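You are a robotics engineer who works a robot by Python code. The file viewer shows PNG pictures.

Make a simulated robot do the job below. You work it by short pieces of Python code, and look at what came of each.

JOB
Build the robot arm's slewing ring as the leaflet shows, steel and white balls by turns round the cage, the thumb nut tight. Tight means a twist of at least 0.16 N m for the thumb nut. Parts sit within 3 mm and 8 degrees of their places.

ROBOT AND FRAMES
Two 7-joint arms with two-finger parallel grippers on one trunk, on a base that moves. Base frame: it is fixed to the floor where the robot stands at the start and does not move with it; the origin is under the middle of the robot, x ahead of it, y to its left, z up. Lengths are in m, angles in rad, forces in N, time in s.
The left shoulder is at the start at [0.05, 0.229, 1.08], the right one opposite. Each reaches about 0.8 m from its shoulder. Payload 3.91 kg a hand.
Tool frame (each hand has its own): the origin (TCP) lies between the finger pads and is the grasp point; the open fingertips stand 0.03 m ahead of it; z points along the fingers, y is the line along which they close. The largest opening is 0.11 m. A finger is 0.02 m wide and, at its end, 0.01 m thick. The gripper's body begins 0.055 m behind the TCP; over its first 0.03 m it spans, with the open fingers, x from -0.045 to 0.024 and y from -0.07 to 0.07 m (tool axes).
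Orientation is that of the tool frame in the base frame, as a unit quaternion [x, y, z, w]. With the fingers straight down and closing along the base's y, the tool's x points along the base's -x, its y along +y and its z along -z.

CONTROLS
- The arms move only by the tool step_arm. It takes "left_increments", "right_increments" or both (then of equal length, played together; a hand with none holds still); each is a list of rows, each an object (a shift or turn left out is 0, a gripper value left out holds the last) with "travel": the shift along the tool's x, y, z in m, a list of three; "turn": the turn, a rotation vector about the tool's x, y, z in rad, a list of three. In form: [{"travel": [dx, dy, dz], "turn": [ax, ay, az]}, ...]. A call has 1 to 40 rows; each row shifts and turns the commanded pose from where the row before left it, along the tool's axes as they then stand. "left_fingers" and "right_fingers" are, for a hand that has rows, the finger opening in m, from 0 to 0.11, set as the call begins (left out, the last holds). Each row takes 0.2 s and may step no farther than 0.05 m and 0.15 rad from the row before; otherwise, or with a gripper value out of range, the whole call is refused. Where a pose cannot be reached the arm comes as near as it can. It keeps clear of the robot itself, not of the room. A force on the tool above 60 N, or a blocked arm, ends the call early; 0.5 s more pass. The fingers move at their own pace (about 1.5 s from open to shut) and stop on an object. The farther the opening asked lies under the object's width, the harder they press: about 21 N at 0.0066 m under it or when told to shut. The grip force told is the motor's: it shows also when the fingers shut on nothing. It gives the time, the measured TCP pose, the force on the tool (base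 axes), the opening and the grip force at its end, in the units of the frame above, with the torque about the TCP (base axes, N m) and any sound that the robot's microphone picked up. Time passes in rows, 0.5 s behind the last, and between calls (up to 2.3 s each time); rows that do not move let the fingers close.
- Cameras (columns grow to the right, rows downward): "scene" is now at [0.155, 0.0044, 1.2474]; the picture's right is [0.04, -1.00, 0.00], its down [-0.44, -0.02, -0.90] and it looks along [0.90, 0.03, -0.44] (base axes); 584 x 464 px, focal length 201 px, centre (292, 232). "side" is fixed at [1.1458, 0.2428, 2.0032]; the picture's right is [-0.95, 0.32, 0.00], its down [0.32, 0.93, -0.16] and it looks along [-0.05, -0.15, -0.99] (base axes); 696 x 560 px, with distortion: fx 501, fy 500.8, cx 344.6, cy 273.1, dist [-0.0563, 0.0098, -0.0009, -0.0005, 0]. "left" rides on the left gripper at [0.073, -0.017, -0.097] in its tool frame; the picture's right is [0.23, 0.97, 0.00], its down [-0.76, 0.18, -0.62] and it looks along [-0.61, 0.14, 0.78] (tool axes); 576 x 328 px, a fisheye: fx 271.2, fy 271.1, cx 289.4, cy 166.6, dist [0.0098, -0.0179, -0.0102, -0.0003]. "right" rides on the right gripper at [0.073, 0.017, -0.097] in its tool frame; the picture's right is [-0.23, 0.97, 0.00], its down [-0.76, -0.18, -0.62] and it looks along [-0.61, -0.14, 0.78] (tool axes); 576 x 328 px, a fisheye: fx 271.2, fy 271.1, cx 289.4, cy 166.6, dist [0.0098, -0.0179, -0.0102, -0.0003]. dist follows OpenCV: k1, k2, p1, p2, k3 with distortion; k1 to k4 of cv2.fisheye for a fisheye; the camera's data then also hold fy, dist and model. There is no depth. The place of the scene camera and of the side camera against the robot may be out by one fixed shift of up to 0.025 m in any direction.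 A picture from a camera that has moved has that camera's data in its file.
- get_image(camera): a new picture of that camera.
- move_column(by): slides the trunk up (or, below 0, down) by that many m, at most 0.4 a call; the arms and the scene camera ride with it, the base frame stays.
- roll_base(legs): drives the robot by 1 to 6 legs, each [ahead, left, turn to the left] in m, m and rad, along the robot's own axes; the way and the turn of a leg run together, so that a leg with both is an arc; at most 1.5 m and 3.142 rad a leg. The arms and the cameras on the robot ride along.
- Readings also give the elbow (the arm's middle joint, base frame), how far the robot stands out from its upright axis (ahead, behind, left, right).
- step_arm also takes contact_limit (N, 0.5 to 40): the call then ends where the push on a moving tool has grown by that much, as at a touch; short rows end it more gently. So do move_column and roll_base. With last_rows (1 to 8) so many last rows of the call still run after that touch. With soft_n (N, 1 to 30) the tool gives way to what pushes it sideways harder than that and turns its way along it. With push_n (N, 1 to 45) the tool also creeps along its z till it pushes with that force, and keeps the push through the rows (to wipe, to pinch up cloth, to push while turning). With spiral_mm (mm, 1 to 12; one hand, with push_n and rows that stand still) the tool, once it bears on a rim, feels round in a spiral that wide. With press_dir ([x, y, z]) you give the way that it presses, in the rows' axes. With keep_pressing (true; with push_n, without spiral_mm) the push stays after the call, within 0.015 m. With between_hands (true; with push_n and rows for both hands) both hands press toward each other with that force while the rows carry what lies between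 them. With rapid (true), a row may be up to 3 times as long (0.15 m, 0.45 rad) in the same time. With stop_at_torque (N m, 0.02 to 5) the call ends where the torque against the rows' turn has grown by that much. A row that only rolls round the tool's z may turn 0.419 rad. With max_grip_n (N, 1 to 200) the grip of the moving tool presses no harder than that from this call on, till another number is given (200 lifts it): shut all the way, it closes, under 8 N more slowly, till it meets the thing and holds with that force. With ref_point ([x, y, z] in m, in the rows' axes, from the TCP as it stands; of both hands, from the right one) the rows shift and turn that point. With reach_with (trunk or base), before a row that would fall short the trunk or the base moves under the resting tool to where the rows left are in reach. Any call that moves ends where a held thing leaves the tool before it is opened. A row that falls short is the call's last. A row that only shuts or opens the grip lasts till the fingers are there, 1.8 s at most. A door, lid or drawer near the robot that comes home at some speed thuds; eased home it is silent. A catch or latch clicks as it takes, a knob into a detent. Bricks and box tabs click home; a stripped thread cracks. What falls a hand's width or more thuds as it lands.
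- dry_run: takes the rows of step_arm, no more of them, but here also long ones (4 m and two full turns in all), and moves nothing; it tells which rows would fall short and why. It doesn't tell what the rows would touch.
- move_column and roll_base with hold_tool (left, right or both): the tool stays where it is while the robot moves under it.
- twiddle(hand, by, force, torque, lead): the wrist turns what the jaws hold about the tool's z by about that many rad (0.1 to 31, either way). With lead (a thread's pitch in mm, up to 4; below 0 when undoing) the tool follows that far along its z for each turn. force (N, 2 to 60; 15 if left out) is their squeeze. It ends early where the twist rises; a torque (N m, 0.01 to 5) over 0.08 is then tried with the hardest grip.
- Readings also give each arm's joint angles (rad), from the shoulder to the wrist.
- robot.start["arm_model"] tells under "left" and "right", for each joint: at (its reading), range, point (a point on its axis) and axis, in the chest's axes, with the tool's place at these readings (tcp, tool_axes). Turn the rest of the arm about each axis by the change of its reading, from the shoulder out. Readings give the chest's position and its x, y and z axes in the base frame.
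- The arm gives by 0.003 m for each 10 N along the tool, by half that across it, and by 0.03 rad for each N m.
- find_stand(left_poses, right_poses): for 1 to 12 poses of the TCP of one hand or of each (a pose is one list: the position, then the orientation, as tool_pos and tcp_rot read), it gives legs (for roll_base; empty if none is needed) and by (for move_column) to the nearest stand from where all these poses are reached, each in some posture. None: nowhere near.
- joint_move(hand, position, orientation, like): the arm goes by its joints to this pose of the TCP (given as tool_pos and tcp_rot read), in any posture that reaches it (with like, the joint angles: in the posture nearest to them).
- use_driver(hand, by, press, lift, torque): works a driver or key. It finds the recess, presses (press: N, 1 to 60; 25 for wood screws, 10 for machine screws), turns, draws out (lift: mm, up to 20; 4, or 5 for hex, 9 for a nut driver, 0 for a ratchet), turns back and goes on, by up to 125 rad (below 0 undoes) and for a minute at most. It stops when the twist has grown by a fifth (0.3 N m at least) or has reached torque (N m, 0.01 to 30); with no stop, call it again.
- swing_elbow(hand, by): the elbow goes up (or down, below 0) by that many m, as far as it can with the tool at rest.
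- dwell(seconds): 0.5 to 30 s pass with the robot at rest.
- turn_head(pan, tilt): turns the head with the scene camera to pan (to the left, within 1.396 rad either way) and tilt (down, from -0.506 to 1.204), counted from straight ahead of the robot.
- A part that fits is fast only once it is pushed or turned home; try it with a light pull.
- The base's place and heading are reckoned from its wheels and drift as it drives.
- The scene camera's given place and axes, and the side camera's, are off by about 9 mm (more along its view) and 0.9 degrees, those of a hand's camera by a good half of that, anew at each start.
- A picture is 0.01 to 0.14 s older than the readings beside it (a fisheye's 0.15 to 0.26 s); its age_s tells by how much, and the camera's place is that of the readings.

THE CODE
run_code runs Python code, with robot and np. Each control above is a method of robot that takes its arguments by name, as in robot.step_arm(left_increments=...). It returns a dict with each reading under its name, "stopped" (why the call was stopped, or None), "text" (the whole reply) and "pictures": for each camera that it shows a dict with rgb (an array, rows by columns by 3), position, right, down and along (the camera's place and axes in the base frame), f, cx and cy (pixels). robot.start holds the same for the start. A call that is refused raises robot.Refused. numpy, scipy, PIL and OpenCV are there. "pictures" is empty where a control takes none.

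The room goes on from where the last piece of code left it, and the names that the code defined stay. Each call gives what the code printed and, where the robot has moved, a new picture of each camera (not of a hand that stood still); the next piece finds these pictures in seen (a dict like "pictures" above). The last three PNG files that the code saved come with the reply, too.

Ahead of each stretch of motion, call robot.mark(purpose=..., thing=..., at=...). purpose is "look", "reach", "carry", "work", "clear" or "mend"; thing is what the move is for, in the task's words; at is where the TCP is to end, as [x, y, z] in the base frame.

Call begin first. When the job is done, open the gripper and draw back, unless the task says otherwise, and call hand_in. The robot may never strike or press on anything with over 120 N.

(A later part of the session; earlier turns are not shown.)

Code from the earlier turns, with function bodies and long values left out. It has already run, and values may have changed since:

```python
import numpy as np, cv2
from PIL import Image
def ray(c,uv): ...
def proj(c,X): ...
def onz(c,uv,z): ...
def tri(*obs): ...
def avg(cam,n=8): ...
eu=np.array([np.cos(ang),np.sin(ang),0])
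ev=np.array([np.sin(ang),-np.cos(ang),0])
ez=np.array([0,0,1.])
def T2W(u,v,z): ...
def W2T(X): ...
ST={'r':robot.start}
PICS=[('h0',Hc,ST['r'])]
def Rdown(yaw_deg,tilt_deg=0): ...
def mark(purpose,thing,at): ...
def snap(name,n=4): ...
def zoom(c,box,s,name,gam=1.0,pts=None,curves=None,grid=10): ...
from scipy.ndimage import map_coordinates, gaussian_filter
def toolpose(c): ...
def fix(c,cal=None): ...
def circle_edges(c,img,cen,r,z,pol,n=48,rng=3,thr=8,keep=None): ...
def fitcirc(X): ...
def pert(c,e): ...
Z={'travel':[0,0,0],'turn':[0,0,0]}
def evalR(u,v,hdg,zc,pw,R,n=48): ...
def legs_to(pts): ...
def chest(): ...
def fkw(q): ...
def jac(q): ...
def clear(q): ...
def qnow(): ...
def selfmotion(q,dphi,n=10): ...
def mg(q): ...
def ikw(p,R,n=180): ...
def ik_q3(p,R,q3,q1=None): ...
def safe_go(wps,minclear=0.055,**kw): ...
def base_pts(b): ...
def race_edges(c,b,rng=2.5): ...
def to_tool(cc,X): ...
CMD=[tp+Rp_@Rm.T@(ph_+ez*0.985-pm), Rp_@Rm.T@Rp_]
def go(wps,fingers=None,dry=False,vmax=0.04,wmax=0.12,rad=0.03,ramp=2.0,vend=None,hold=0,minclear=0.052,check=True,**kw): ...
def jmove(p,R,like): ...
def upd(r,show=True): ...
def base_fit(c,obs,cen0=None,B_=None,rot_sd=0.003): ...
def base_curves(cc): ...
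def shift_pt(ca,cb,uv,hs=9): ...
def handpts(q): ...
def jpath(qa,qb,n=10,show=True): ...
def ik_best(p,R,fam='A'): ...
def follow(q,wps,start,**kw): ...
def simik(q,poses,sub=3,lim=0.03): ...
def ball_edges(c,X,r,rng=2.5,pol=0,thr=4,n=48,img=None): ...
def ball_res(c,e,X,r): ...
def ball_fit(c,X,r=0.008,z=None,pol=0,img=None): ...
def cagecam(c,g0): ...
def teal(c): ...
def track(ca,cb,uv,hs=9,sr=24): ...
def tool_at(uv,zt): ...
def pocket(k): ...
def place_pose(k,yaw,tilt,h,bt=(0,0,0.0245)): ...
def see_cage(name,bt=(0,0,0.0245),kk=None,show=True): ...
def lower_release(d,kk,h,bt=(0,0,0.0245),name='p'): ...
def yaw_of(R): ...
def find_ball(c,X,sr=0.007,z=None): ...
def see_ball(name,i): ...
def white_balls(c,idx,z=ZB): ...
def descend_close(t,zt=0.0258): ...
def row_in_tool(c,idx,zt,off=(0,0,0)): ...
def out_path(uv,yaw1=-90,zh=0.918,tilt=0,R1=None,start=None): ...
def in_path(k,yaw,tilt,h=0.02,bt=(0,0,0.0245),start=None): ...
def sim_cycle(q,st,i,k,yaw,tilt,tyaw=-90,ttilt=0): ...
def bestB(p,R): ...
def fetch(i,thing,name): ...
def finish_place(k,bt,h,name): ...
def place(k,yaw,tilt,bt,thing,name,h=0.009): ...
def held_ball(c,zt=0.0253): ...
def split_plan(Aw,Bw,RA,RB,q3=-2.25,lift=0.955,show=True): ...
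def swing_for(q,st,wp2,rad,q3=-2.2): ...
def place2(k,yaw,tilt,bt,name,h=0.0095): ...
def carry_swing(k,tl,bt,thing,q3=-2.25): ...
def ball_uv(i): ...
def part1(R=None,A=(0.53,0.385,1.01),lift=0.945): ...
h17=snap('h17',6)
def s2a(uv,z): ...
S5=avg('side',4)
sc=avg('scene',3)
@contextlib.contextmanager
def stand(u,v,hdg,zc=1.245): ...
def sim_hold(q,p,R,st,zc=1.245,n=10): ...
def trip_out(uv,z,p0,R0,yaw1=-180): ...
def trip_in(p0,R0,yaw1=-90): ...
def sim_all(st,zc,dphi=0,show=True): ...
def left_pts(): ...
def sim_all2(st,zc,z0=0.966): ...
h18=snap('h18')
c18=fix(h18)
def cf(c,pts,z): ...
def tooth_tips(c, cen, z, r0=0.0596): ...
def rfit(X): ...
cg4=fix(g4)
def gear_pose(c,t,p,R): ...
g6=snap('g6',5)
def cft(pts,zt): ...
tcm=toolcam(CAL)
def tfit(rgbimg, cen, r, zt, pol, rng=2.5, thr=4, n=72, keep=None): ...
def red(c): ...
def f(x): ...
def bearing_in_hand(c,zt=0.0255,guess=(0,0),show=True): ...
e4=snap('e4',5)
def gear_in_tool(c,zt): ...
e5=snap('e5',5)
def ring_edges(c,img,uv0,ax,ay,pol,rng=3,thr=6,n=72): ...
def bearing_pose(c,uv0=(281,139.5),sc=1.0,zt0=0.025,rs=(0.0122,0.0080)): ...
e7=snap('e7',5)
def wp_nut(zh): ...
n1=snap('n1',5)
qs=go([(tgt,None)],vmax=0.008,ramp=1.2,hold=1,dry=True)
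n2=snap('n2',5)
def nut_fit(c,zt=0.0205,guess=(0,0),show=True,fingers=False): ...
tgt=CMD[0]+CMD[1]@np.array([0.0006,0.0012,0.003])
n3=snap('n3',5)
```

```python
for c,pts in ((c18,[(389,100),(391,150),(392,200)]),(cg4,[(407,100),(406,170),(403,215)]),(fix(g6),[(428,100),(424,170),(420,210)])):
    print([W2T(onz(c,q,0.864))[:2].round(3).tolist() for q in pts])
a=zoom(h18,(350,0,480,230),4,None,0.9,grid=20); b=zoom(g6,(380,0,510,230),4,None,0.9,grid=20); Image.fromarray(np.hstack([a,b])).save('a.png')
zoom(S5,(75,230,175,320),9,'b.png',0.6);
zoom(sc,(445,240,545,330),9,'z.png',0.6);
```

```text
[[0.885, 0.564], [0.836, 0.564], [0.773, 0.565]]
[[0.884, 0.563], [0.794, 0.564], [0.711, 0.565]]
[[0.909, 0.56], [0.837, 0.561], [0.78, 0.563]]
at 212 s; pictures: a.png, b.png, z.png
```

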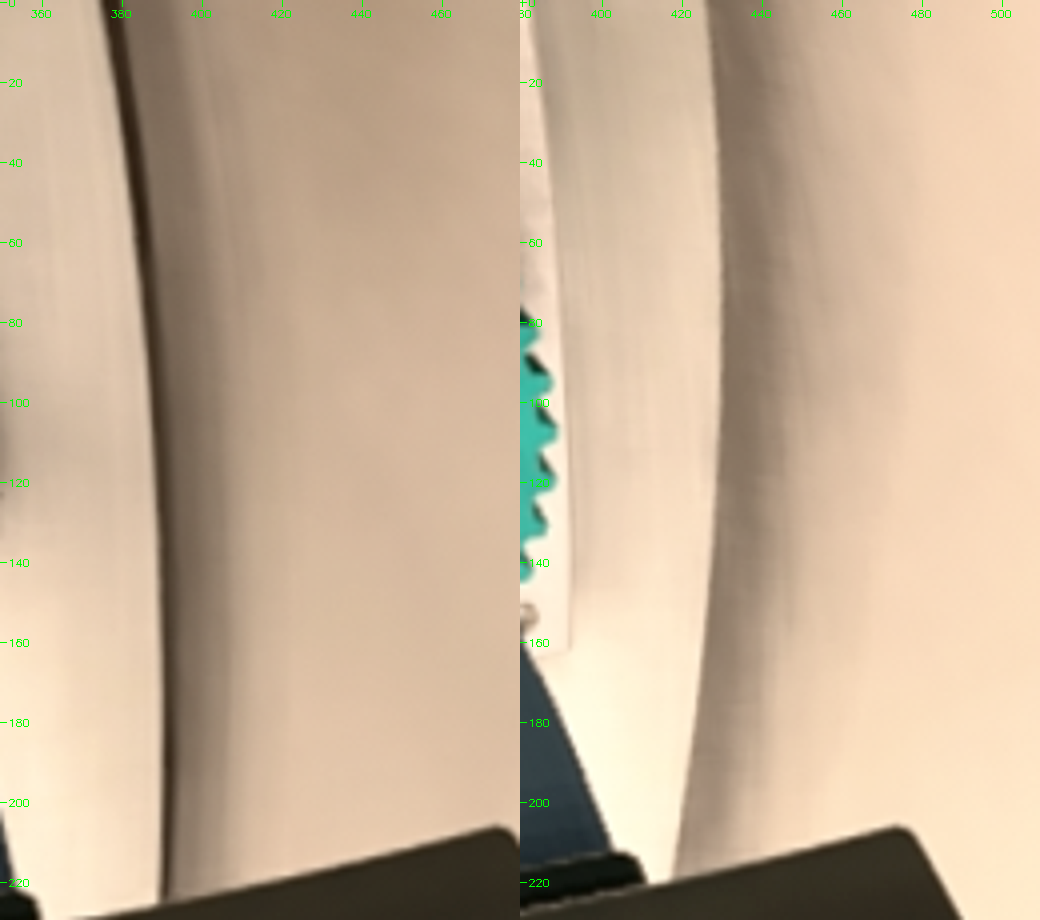

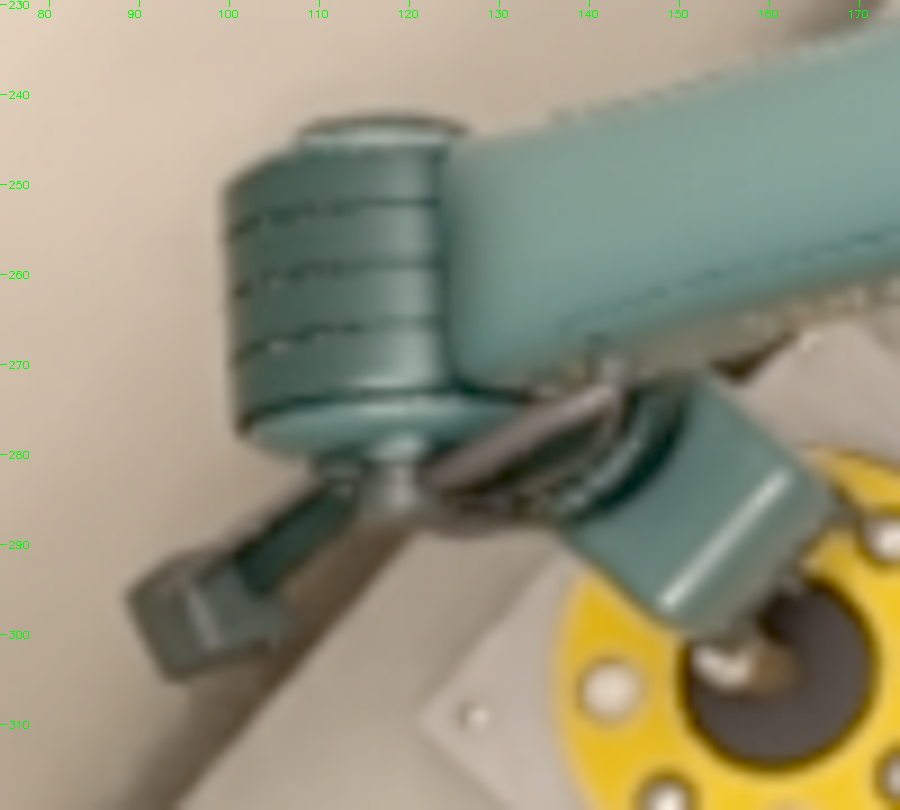

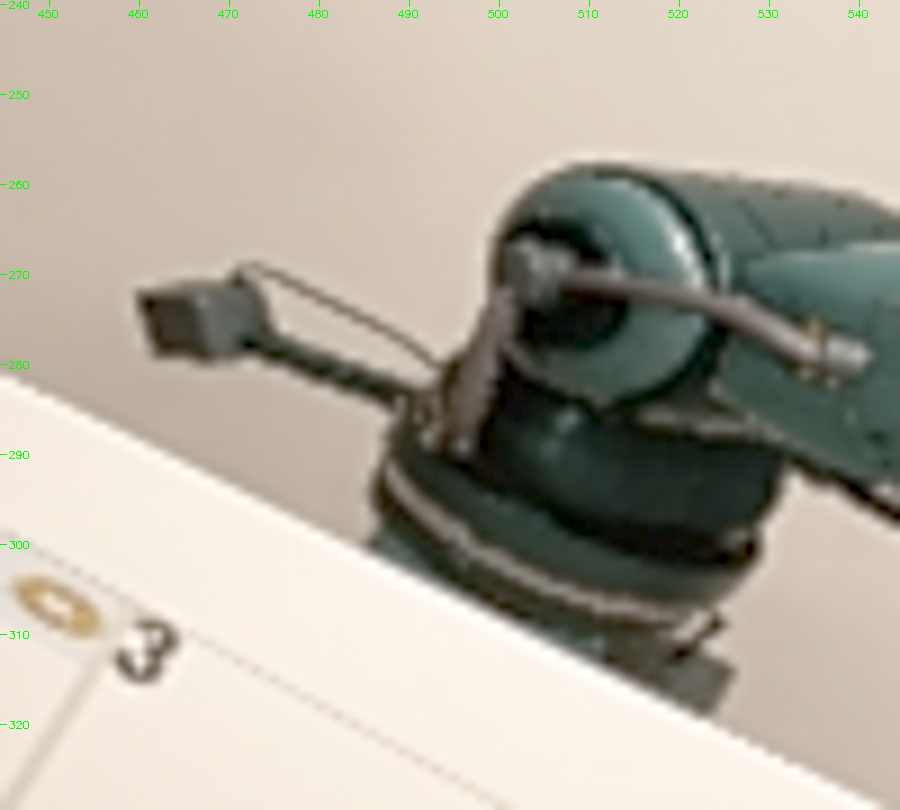

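```python
p17,R17=toolpose(h17)
Xc,res=tri((S5,(97,298)),(sc,(466,275))); print('housing in tool',(R17.T@(Xc-p17)).round(3),res,W2T(Xc))
Xo,res=tri((S5,(89,296.5)),(sc,(460,272))); print('outer corner',(R17.T@(Xo-p17)).round(3),res)
Xw,res=tri((S5,(118.5,283)),(sc,(504,269.5))); print('wrist cap',(R17.T@(Xw-p17)).round(3),res)
print(proj(S5,h17['position']),proj(sc,h17['position']),proj(S5,p17),proj(S5,T2W(0.9385,0.4515,0.944)))
old=ST['r']; 
for nm,c,rr in PICS:
    if nm=='h17': ST['r']=rr
P_=fkw(qnow())[2]; print('wrist centre',(R17.T@(P_[5]-p17)).round(3),proj(S5,P_[5]),proj(sc,P_[5])); ST['r']=old
```

```text
housing in tool [ 0.081 -0.001 -0.124] [np.float64(0.0083), np.float64(0.0083)] [0.9815 0.4831 1.0667]
outer corner [ 0.095  0.017 -0.114] [np.float64(0.012), np.float64(0.012)]
wrist cap [ 0.024 -0.047 -0.203] [np.float64(0.0083), np.float64(0.0083)]
[ 96.5687 294.5278] [470.9015 284.0816] [145.8255 281.179 ] [145.9136 301.4296]
wrist centre [-0.    -0.    -0.189] [109.1716 261.3924] [525.5706 275.8247]
at 212 s; pictures: none, as the robot has not moved
```

```python
nx=(0.9335,0.4522); YN=-35
hov=T2W(*nx,0.985)
mark('carry','thumb nut',T2W(*nx,0.976))
wp=[(np.r_[CMD[0][:2],0.95]+0.008*eu+0.003*ev,None),(T2W(0.48,0.335,1.01),Rdown(-112)),(T2W(0.78,0.45,1.015),Rdown(-58)),(hov+[0,0,0.026],Rdown(YN)),(hov,None)]
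qs=go(wp,vmax=0.042,wmax=0.14,rad=[0.03,0.12,0.1,0.014],ramp=2.5,vend=3.5,hold=1,dry=True)
print(np.array([clear(x) for x in qs[-10:]]).round(3))
q=qs[-1]; q=simik(q,[(hov,Rdown(YN)),(hov-[0,0,0.017],Rdown(YN))])[-1]
for yw in range(YN,-240,-25):
    qq_=q.copy(); qq_[6]+=np.radians(YN-yw); print(yw,round(qq_[6],2),np.round(clear(qq_),3))
```

```text
pred q [ 1.45  0.5  -1.78  0.63 -1.42  1.33 -1.75] clear [0.081 0.069] vmax 0.533 margin 0.22 rows 28
every row is in reach
[[0.178 0.09  0.484]
 [0.162 0.086 0.501]
 [0.149 0.084 0.515]
 [0.137 0.076 0.525]
 [0.124 0.074 0.531]
 [0.113 0.08  0.533]
 [0.104 0.074 0.531]
 [0.1   0.069 0.529]
 [0.087 0.072 0.529]
 [0.081 0.074 0.529]]
-35 -1.77 [0.068 0.082 0.529]
-60 -1.34 [0.068 0.093 0.535]
-85 -0.9 [0.068 0.094 0.526]
-110 -0.46 [0.068 0.086 0.526]
-135 -0.03 [0.068 0.086 0.548]
-160 0.41 [0.068 0.099 0.555]
-185 0.85 [0.068 0.112 0.547]
-210 1.28 [0.068 0.092 0.535]
-235 1.72 [0.068 0.084 0.523]
at 212 s; pictures: scene, side
```

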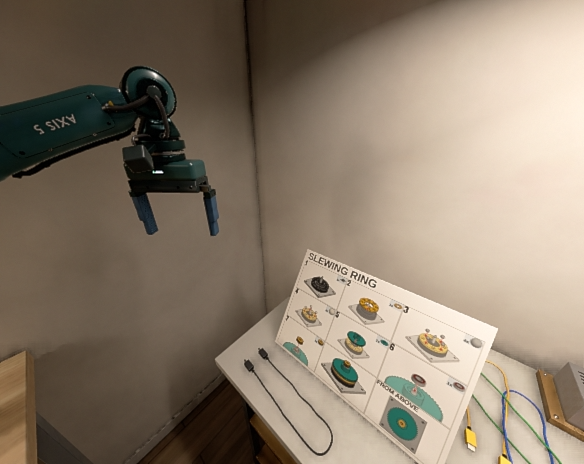

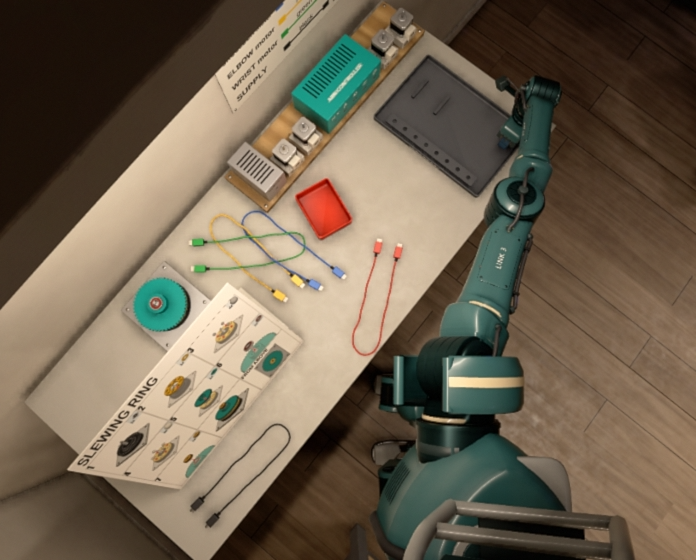

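```python
r=go(wp,vmax=0.042,wmax=0.14,rad=[0.03,0.12,0.1,0.014],ramp=2.5,vend=3.5,hold=1)
n4=snap('n4',6); print(clear(qnow()),W2T(toolpose(n4)[0]),W2T(fkw(qnow())[0])); xg,nn,n=gear_in_tool(n4,0.074); print(xg,nn,n)
zoom(n4,(225,60,345,180),9,'a.png',0.9);
```

```text
pred q [ 1.45  0.5  -1.78  0.63 -1.42  1.33 -1.75] clear [0.081 0.069] vmax 0.533 margin 0.22 rows 28
t 217.5 stopped None | tcp [0.9344 0.4526 0.9852] F [-0.7, 0.1, -1.1] T [0.0, -0.02, -0.01] w 0.0291 21.0
   q [1.429, 0.489, -1.735, 0.593, -1.443, 1.339, -1.763] elbow [0.748 0.229 1.241] chest z 1.2863 {}
   err mm [ 2.6 -2.2  1.8] rot [ 0.0022 -0.0021 -0.0041]
(np.float64(0.08100910422256866), np.float64(0.07519458320150321), np.float64(0.5308144554427152)) [0.9345 0.4554 0.9868] [0.934  0.4532 0.9862]
[ 0.001  -0.0015  0.0792] 34 [-0.0023 -0.002   1.    ]
at 217 s; pictures: scene, right, side, a.png
```

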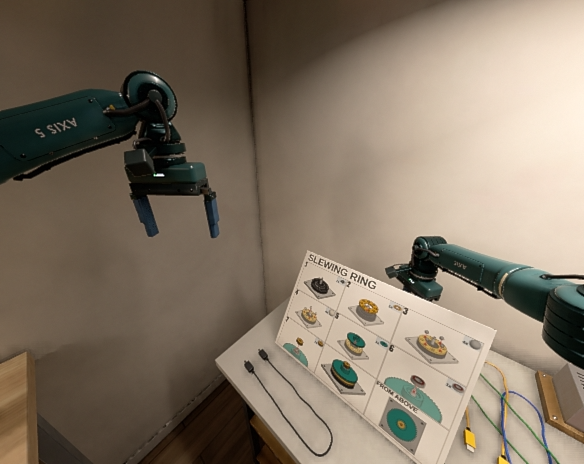

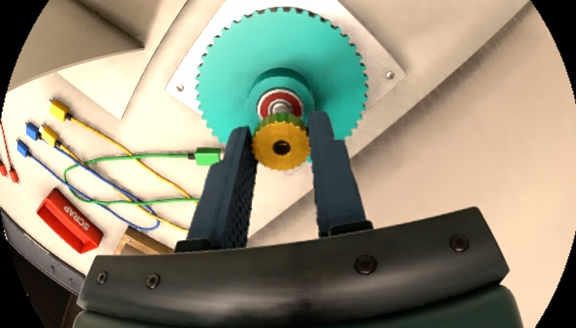

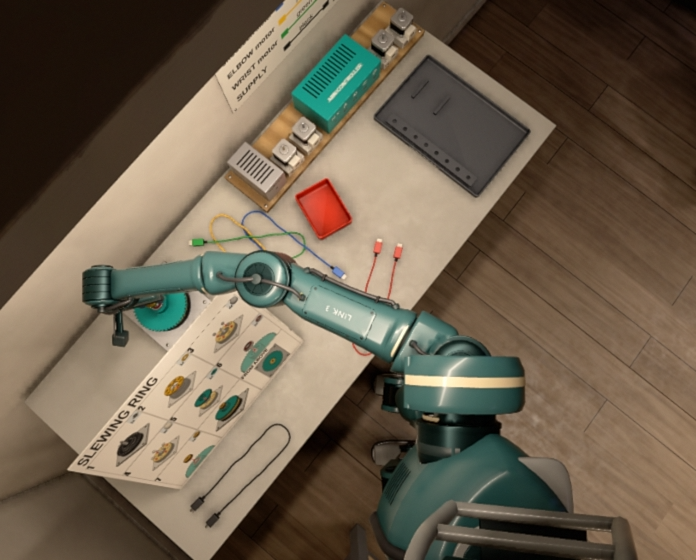

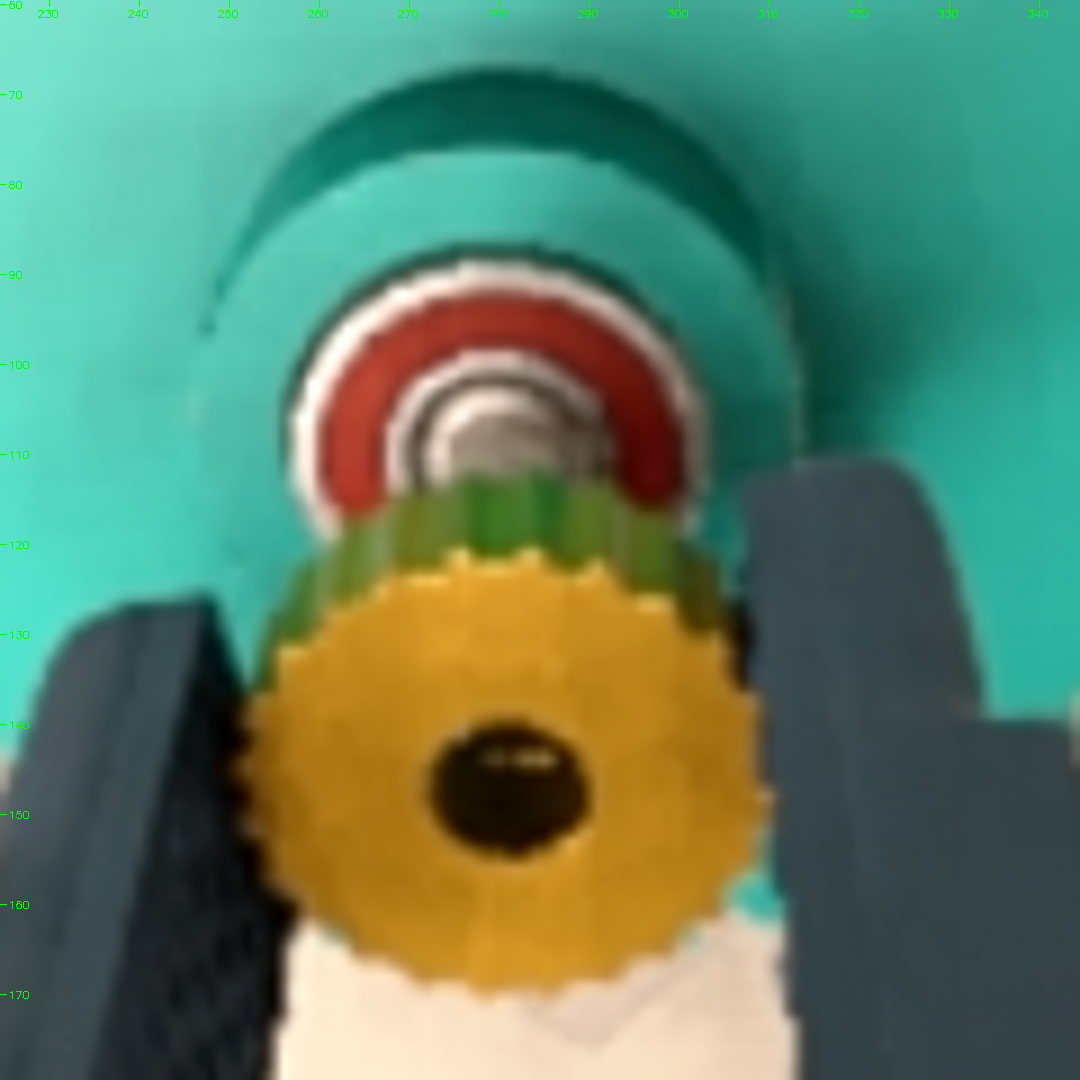

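```python
ims=[zoom(n4,(168,77,192,101),14,None,2.0,grid=5),zoom(n4,(378,63,402,87),14,None,2.0,grid=5),zoom(e4,(180,12,204,36),14,None,2.0,grid=5),zoom(e4,(352,111,376,135),14,None,2.0,grid=5)]
ims2=[zoom(e7,(164,23,188,47),14,None,2.0,grid=5),zoom(e7,(364,135,388,159),14,None,2.0,grid=5),zoom(e5,(170,19,194,43),14,None,2.0,grid=5),zoom(e5,(363,127,387,151),14,None,2.0,grid=5)]
Image.fromarray(np.vstack([np.hstack(ims),np.hstack(ims2)])).save('z.png')
```

```text
at 217 s; pictures: z.png
```

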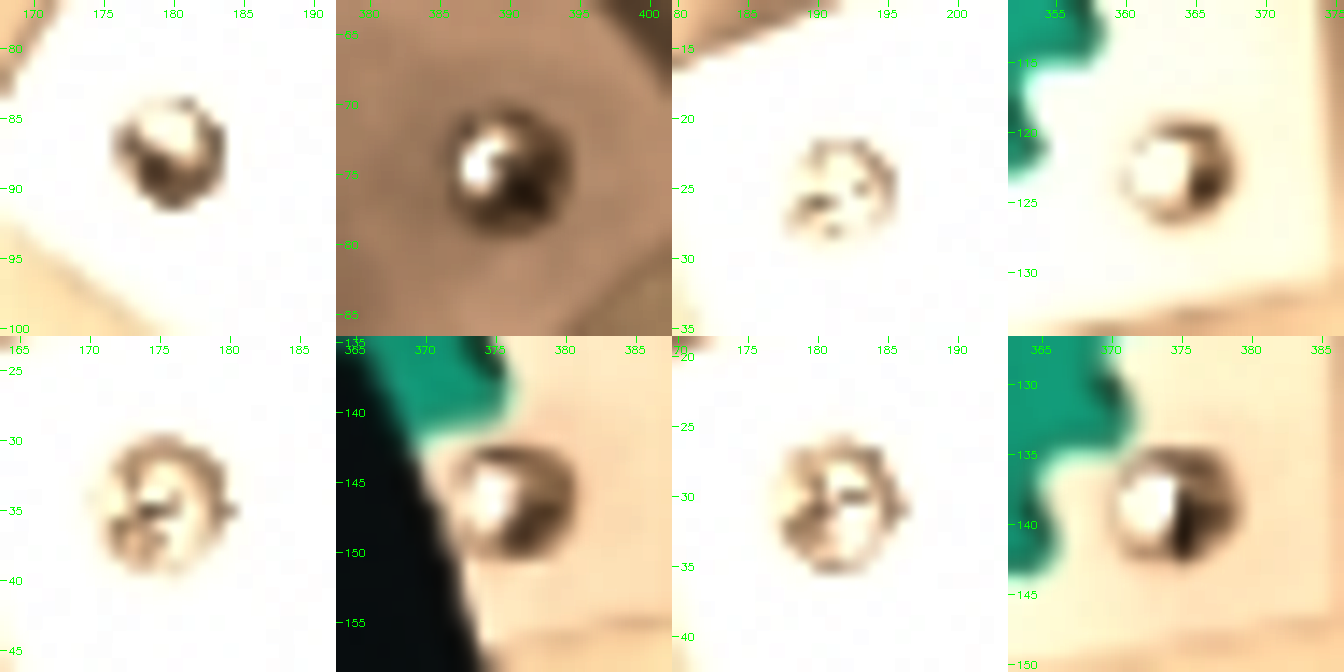

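```python
def from_screws(c,a,b,D=0.1796):
    R=toolpose(c)[1]; n=R.T@(-ez); o=tcm['position']; da,db=ray(tcm,a),ray(tcm,b); A=da/(da@n); Bv=db/(db@n); t=D/np.linalg.norm(A-Bv); M=o+t*(A+Bv)/2
    return M,n
for nm,c,a,b in (('e4',e4,(191.6,25.2),(363.6,122.9)),('e5',e5,(181.6,30.8),(374.3,138.6)),('e7',e7,(175,34.7),(376,146.5)),('n4',n4,(179.8,87.5),(389.7,74.8))):
    M,n=from_screws(c,a,b); xg=gear_in_tool(c,M[2]-0.0405)[0]
    print(nm,'screws',(M*1000).round(2),'-> TCP z',round(0.872+M[2],4),'post top',((M-0.0725*n)*1000).round(2),'gear',(xg*1000).round(2),n.round(4))
G=n4['rgb'][...,1].astype(float)
for zt in (0.050,0.052,0.054,0.056):
    k=lambda X,D,uv:uv[:,1]<112
    cs,rs,es=tfit(G,tool_at((280,110),zt),0.0122*(zt+0.097)/0.151,zt,1,rng=1.5,keep=k); ci,ri,ei=tfit(G,cs,0.0078,zt,-1,rng=1.5,keep=k)
    print(zt,(cs*1000).round(2),round(rs*1000,2),(ci*1000).round(2),round(ri*1000,2))
hole=ring_edges(n4,n4['rgb'][...,0].astype(float),(281.2,147.3),9,7.6,1,rng=2)
for zt in (0.017,0.018,0.019,0.020):
    cen,rr=rfit(onz(tcm,hole,zt)); print('nut hole',zt,(cen*1000).round(2),round(rr*1000,2),'tip r',[round(np.linalg.norm(tool_at(q,zt)[:2]-cen)*1000,2) for q in ((283.5,120.3),(276,120.6),(285.7,170.3),(279,170.5),(310.6,148),(250.5,144.5))])
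```

```text
e4 screws [ -0.77  -0.71 131.81] -> TCP z 1.0038 post top [-0.66 -0.59 59.31] gear [-0.51 -0.89 91.94] [-0.0014 -0.0017  1.    ]
e5 screws [ -0.6    1.97 102.12] -> TCP z 0.9741 post top [-0.55  1.97 29.62] gear [ 0.18  1.69 60.66] [-0.0007  0.      1.    ]
e7 screws [-1.13  0.76 91.18] -> TCP z 0.9632 post top [-1.    0.88 18.68] gear [-1.35  0.27 50.15] [-0.0018 -0.0016  1.    ]
n4 screws [  0.78  -0.97 119.3 ] -> TCP z 0.9913 post top [ 0.95 -0.82 46.8 ] gear [ 0.99 -1.54 79.23] [-0.0023 -0.002   1.    ]
0.05 [ 4.23 -0.23] 11.95 [ 4.43 -0.18] 7.4
0.052 [ 3.28 -0.53] 12.12 [ 3.48 -0.48] 7.5
0.054 [ 2.33 -0.83] 12.29 [ 2.53 -0.78] 7.61
0.056 [ 1.38 -1.13] 12.46 [ 1.58 -1.08] 7.71
nut hole 0.017 [0.32 0.34] 4.35 tip r [np.float64(15.12), np.float64(15.06), np.float64(14.5), np.float64(14.54), np.float64(14.44), np.float64(14.97)]
nut hole 0.018 [-0.33  0.15] 4.39 tip r [np.float64(15.26), np.float64(15.2), np.float64(14.64), np.float64(14.68), np.float64(14.57), np.float64(15.11)]
nut hole 0.019 [-0.99 -0.04] 4.43 tip r [np.float64(15.4), np.float64(15.33), np.float64(14.77), np.float64(14.81), np.float64(14.71), np.float64(15.25)]
nut hole 0.02 [-1.64 -0.23] 4.47 tip r [np.float64(15.54), np.float64(15.47), np.float64(14.9), np.float64(14.94), np.float64(14.84), np.float64(15.39)]
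at 217 s; pictures: none, as the robot has not moved
```

```python
tgt=CMD[0]+CMD[1]@np.array([0.0011,-0.0007,0.0105])
r=go([(tgt,None)],vmax=0.004,ramp=1.2,hold=1)
n5=snap('n5',6); print(clear(qnow()),W2T(toolpose(n5)[0]),W2T(fkw(qnow())[0]))
def screw_px(c,uv0,z_guess=None):
    # centre of the screw head from its outline
    G=c['rgb'][...,2].astype(float); best=None; a=np.linspace(0,2*np.pi,40,endpoint=False); D=np.c_[np.cos(a),np.sin(a)]
    for rr in (3.8,4.1,4.4,4.7):
        for dx in np.arange(-5,5.01,0.2):
            for dy in np.arange(-5,5.01,0.2):
                cen=np.array(uv0)+[dx,dy]; i=cen+(rr-0.6)*D; o=cen+(rr+0.8)*D
                sc_=np.sqrt(np.maximum(map_coordinates(G,[o[:,1],o[:,0]],order=1)-map_coordinates(G,[i[:,1],i[:,0]],order=1),0)).mean()
                if best is None or sc_>best[0]: best=(sc_,cen)
    return best[1]
print('check n4',screw_px(n4,(180,87)),screw_px(n4,(390,75)))
def post_in_tool(c):
    xg=gear_in_tool(c,c.get('zg',0.068))[0]; p,R=toolpose(c); uv=[]
    for sg in (-1,1):
        X=xg+R.T@(sg*0.0635*(eu+ev)-0.0405*ez); uv.append(screw_px(c,proj(tcm,X)))
    M,n=from_screws(c,*uv); top=M-0.0725*n
    print('screws px',np.round(uv,1).tolist(),'TCP z',round(0.872+M[2],4),'post top',(top*1000).round(2),'gear',(xg*1000).round(2)); return top
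top=post_in_tool(n5)
zoom(n5,(225,60,345,180),9,'a.png',0.9);
```

```text
pred q [ 1.41  0.49 -1.74  0.6  -1.45  1.32 -1.76] clear [0.073 0.075] vmax 0.529 margin 0.56 rows 5
t 219.4 stopped None | tcp [0.9359 0.4501 0.9761] F [0.0, -0.3, -0.7] T [-0.03, -0.02, -0.03] w 0.0291 21.4
   q [1.412, 0.487, -1.735, 0.595, -1.447, 1.321, -1.756] elbow [0.75  0.226 1.24 ] chest z 1.2863 {}
   err mm [1.5 0.5 1.6] rot [ 0.0027 -0.0019 -0.0052]
(np.float64(0.07391485086029735), np.float64(0.07693496542996522), np.float64(0.528521654850915)) [0.9351 0.4513 0.9761] [0.9344 0.451  0.9764]
check n4 [179.8  87.2] [389.4  74.6]
screws px [[176.0, 95.5], [396.1, 82.7]] TCP z 0.9777 post top [-1.01  0.02 33.18] gear [-0.85 -0.38 64.59]
at 219 s; pictures: scene, right, side, a.png
```

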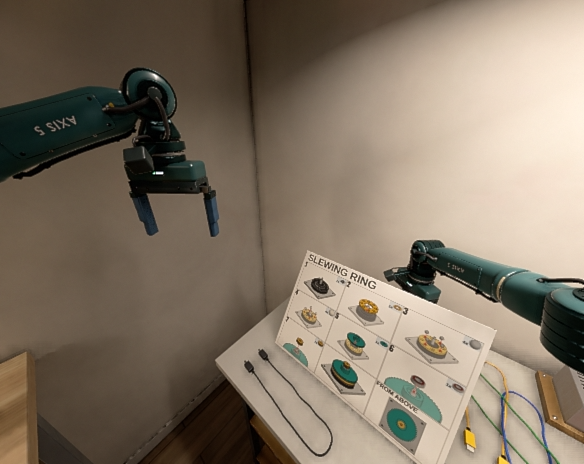

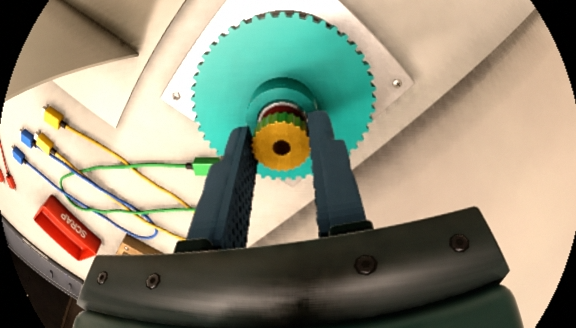

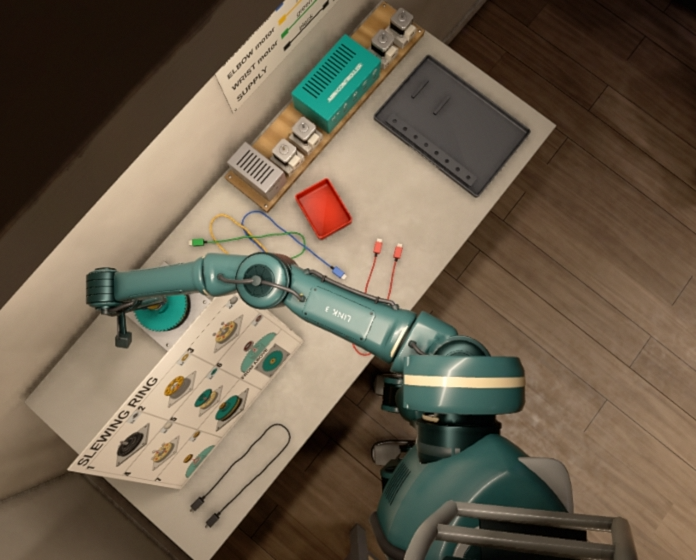

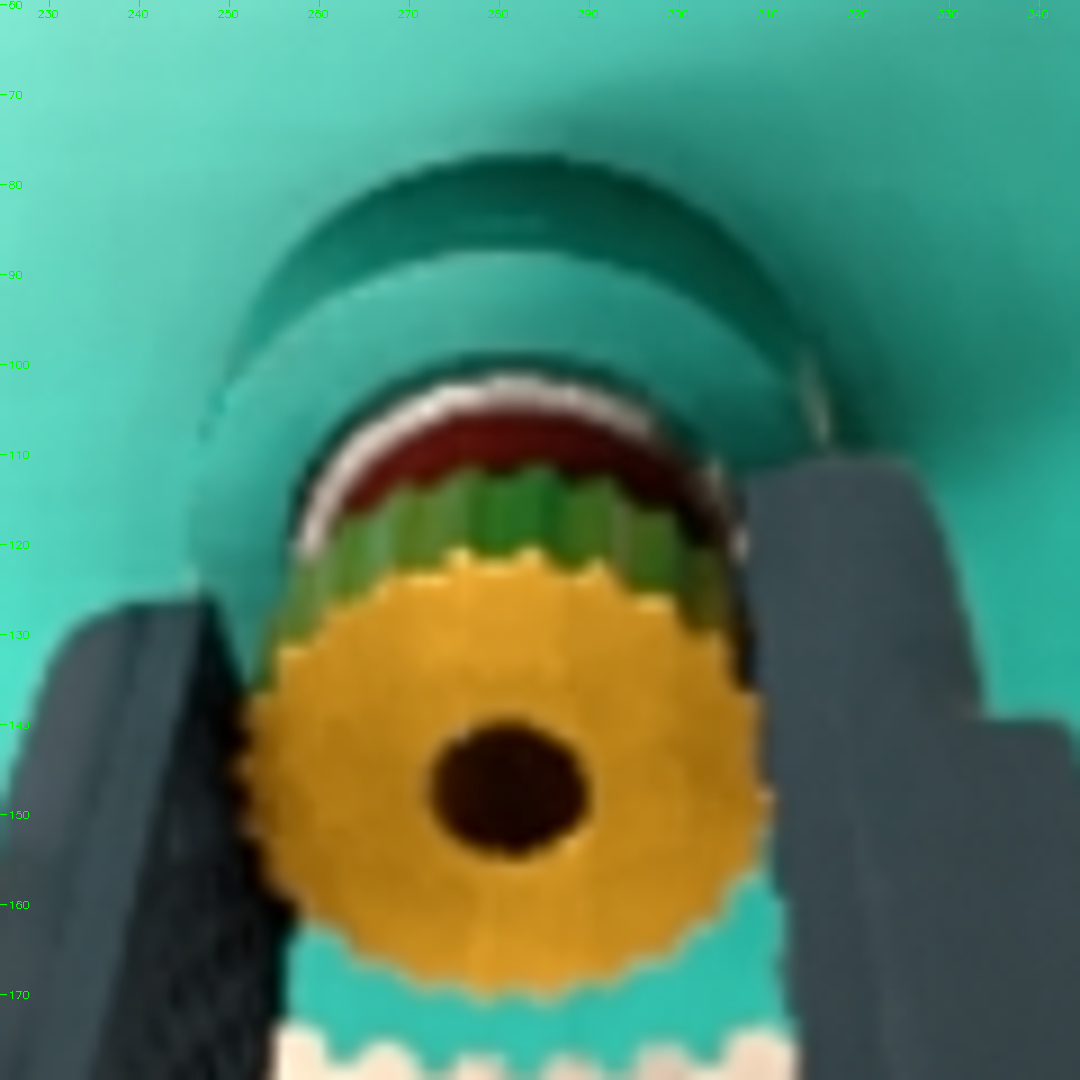

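```python
b0=CMD[0]+CMD[1]@np.array([-0.0004,0,0]); Rn=CMD[1].copy()
r=go([(b0+[0,0,-0.001],None),(b0+[0,0,-0.008],None)],vmax=0.001,rad=0.0005,ramp=0,contact_limit=3.5,minclear=0.05)
n6=snap('n6',6); n6['zg']=0.062; print(W2T(toolpose(n6)[0]),W2T(fkw(qnow())[0])); top=post_in_tool(n6)
zoom(n6,(225,60,345,180),9,'a.png',0.9);
```

```text
pred q [ 1.39  0.48 -1.74  0.57 -1.45  1.31 -1.77] clear [0.067 0.078] vmax 0.528 margin 0.54 rows 9
t 220.8 stopped stopped in row 5 (right hand): the force on the tool changed by as much as was asked; the commanded pose now lies on the row's line, as far along as the tool got | tcp [0.9356 0.4509 0.9739] F [2.5, -1.4, -3.3] T [-0.07, -0.05, 0.05] w 0.0291 21.0
   q [1.412, 0.492, -1.737, 0.609, -1.45, 1.312, -1.747] elbow [0.743 0.229 1.24 ] chest z 1.2857 {'stopped in row 5 (right hand)': "the force on the tool changed by as much as was asked; the commanded pose now lies on the row's line, as far along as the tool got"}
   err mm [2.9 0.9 8. ] rot [ 0.0006 -0.0021 -0.0052]
[0.9363 0.452  0.9745] [0.9354 0.4516 0.9745]
screws px [[174.2, 96.6], [396.1, 83.1]] TCP z 0.9756 post top [-0.81 -0.75 31.09] gear [-0.69 -0.78 62.55]
at 221 s; pictures: scene, side, a.png
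```

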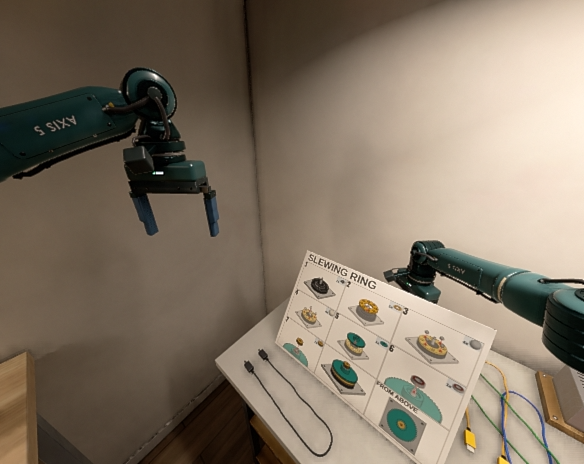

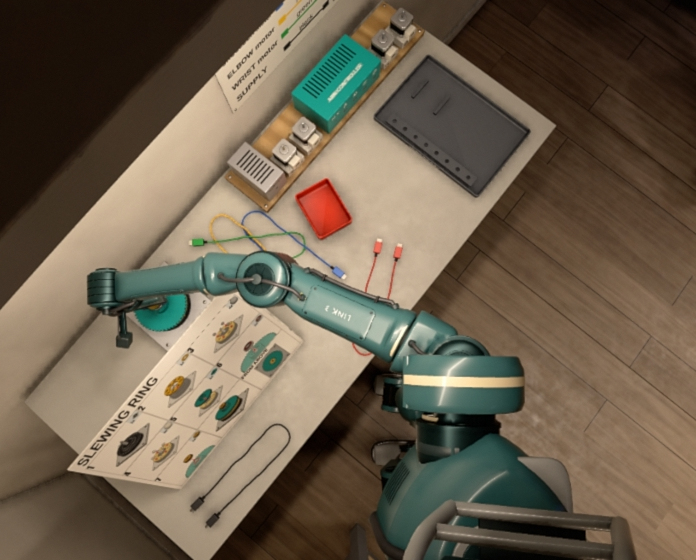

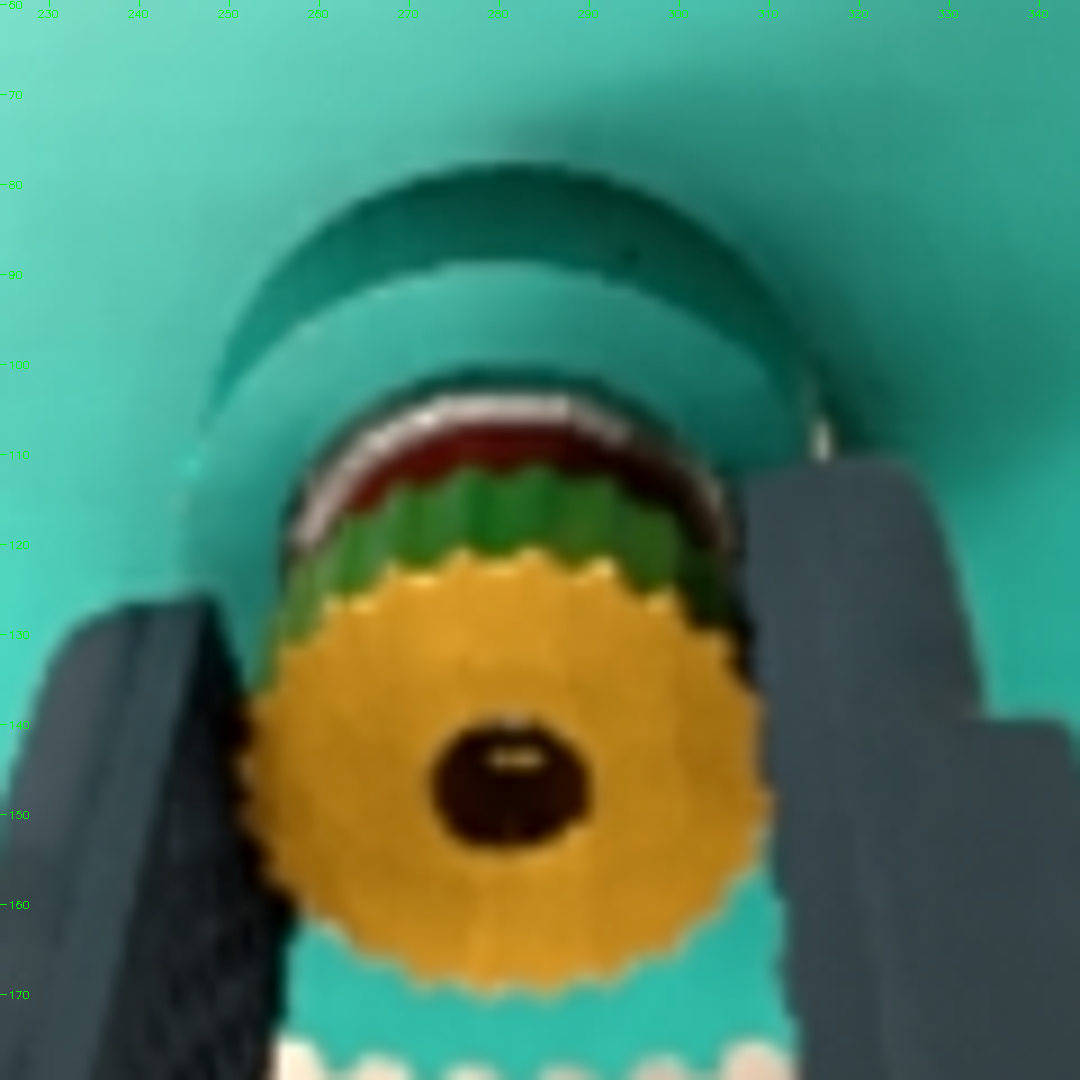

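```python
mark('work','thumb nut',T2W(0.9345,0.4515,0.967))
r=upd(robot.twiddle(hand='right',by=6.28,force=15,torque=0.24,lead=1.25)); print(r['text'])
n7=snap('n7',6); print(W2T(toolpose(n7)[0]),yaw_of(toolpose(n7)[1]),gear_in_tool(n7,0.061))
zoom(n7,(225,60,345,180),9,'a.png',0.9);
```

```text
t 242.4 stopped the grip shut on nothing | tcp [0.9337 0.4496 0.9878] F [0.1, 0.0, 0.8] T [0.03, -0.01, 0.05] w 0.0 10.4
   q [1.419, 0.517, -1.686, 0.653, -1.503, 1.353, -0.499] elbow [0.736 0.231 1.241] chest z 1.2869 {'right_mean force': [-0.1, -0.11, 0.06], 'fingers rolled': 4.363, 'strokes': 2}
time: 242.4
left_tool_pos: [1.5842, 0.5616, 1.2991]
left_tcp_rot: [0.173, 0.985, 0.0, 0.0]
left_ft_force: [0.3, 0.2, -0.6]
left_mean force: [-0.02, -0.19, -0.13]
left_wrist_torque: [0.0, 0.03, 0.01]
left_grip_width: 0.1102
left_grip_force: 0.1
left_joint angles: [1.929, 0.644, -1.464, 1.391, -1.332, 1.932, -2.334]
left_elbow: [1.4571, 0.8096, 1.3807]
right_tool_pos: [1.5076, -0.0011, 0.9878]
right_tcp_rot: [0.99, 0.143, -0.001, -0.001]
right_ft_force: [0.1, 0.0, 0.8]
right_mean force: [-0.1, -0.11, 0.06]
right_wrist_torque: [0.03, -0.01, 0.05]
right_grip_width: 0.0
right_grip_force: 10.4
right_joint angles: [1.419, 0.517, -1.686, 0.653, -1.503, 1.353, -0.499]
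right_elbow: [1.2237, 0.0793, 1.2408]
trunk travel left (down, up): [-0.505, -0.002]
robot x, y, heading: [1.0422, 0.5359, -0.346]
stands out: [0.714, 0.295, 0.465, 0.424]
chest position: [1.0437, 0.5339, 1.2869]
chest axes: [[0.94, -0.3411, 0.0], [0.3411, 0.94, 0.0], [0.0, 0.0, 1.0]]
head pan, tilt: [0.035, 0.456]
stops so far: 1
fingers rolled: 4.363
strokes: 2
stopped: the grip shut on nothing
[0.9334 0.4512 0.9876] -105.50378427386522 (array([0.0015, 0.0014, 0.0774]), 22, array([0.0047, 0.0001, 1.    ]))
at 242 s; pictures: scene, right, left, side, a.png
```

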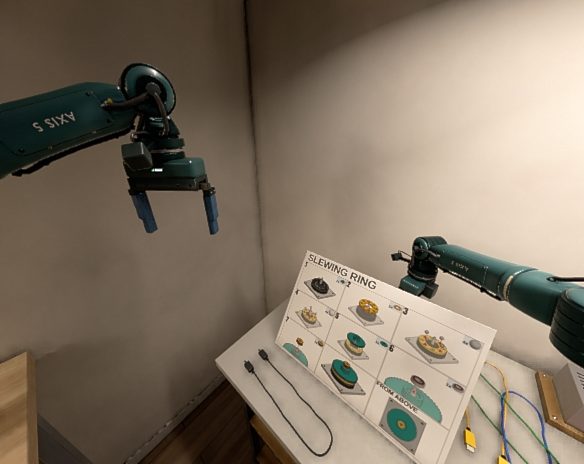

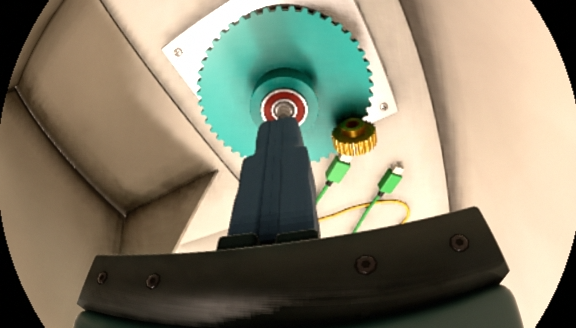

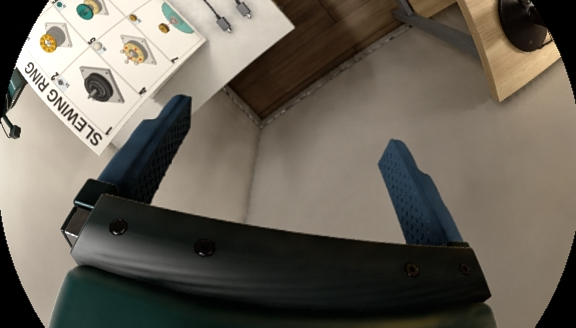

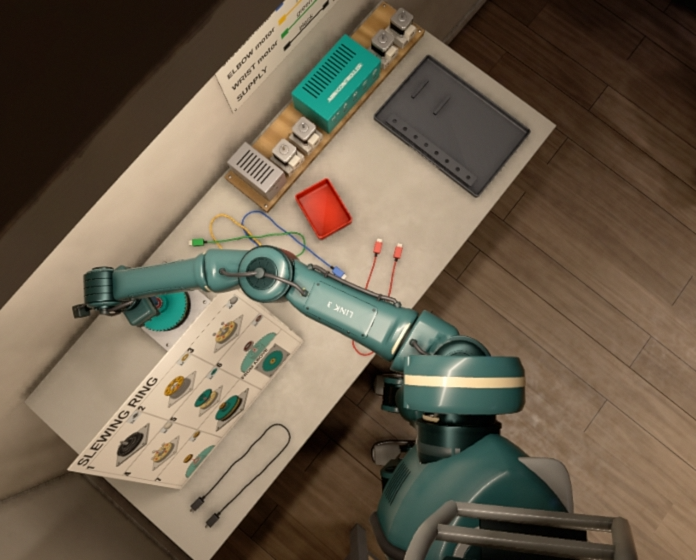

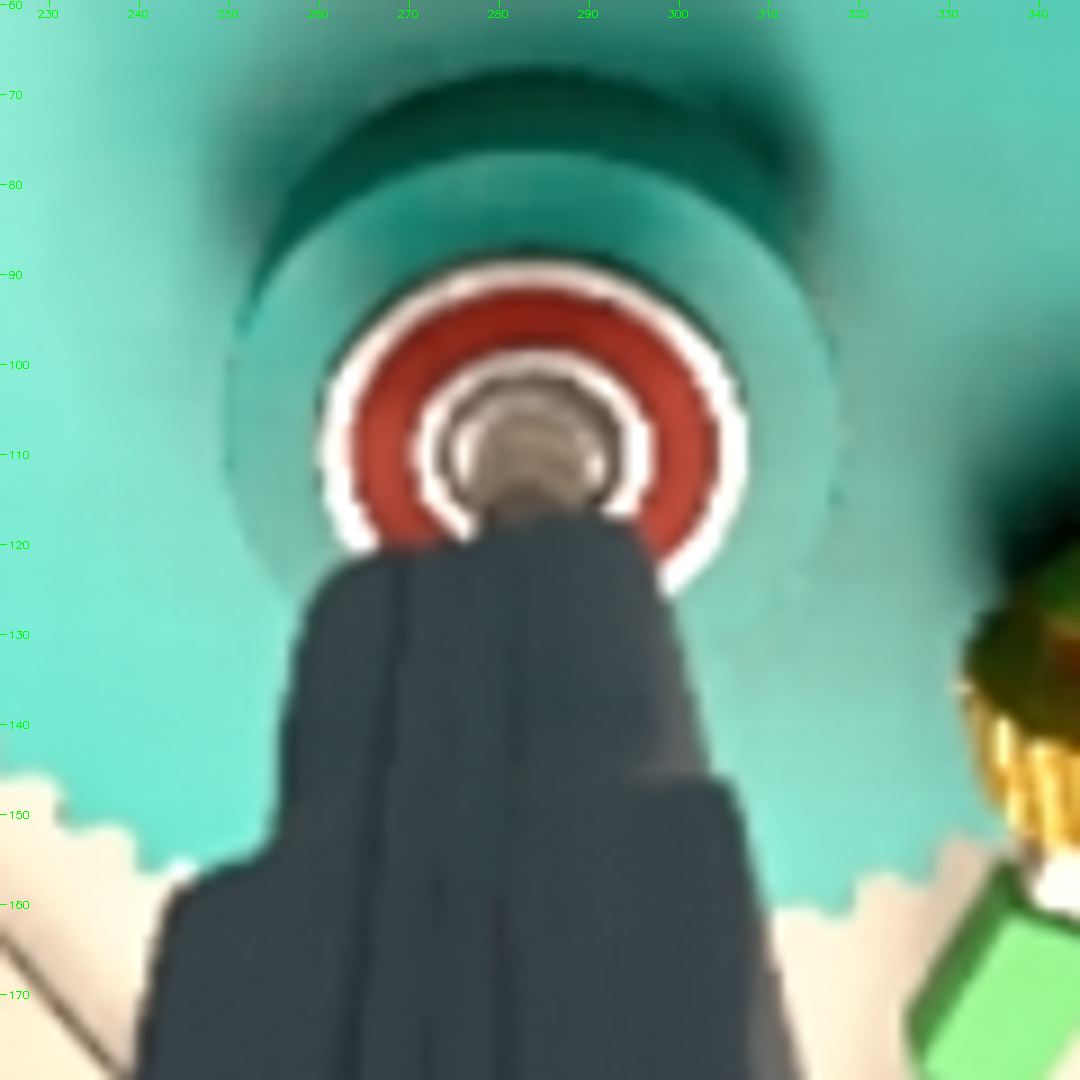

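```python
n8=snap('n8',6); S6=avg('side',6)
zoom(n8,(310,95,410,185),11,'a.png',0.7);
zoom(S6,(115,255,215,355),10,'b.png',0.7);
print(np.abs(n8['rgb'].astype(int)-n7['rgb'])[110:160,325:385].mean())
```

```text
0.807
at 242 s; pictures: a.png, b.png
```

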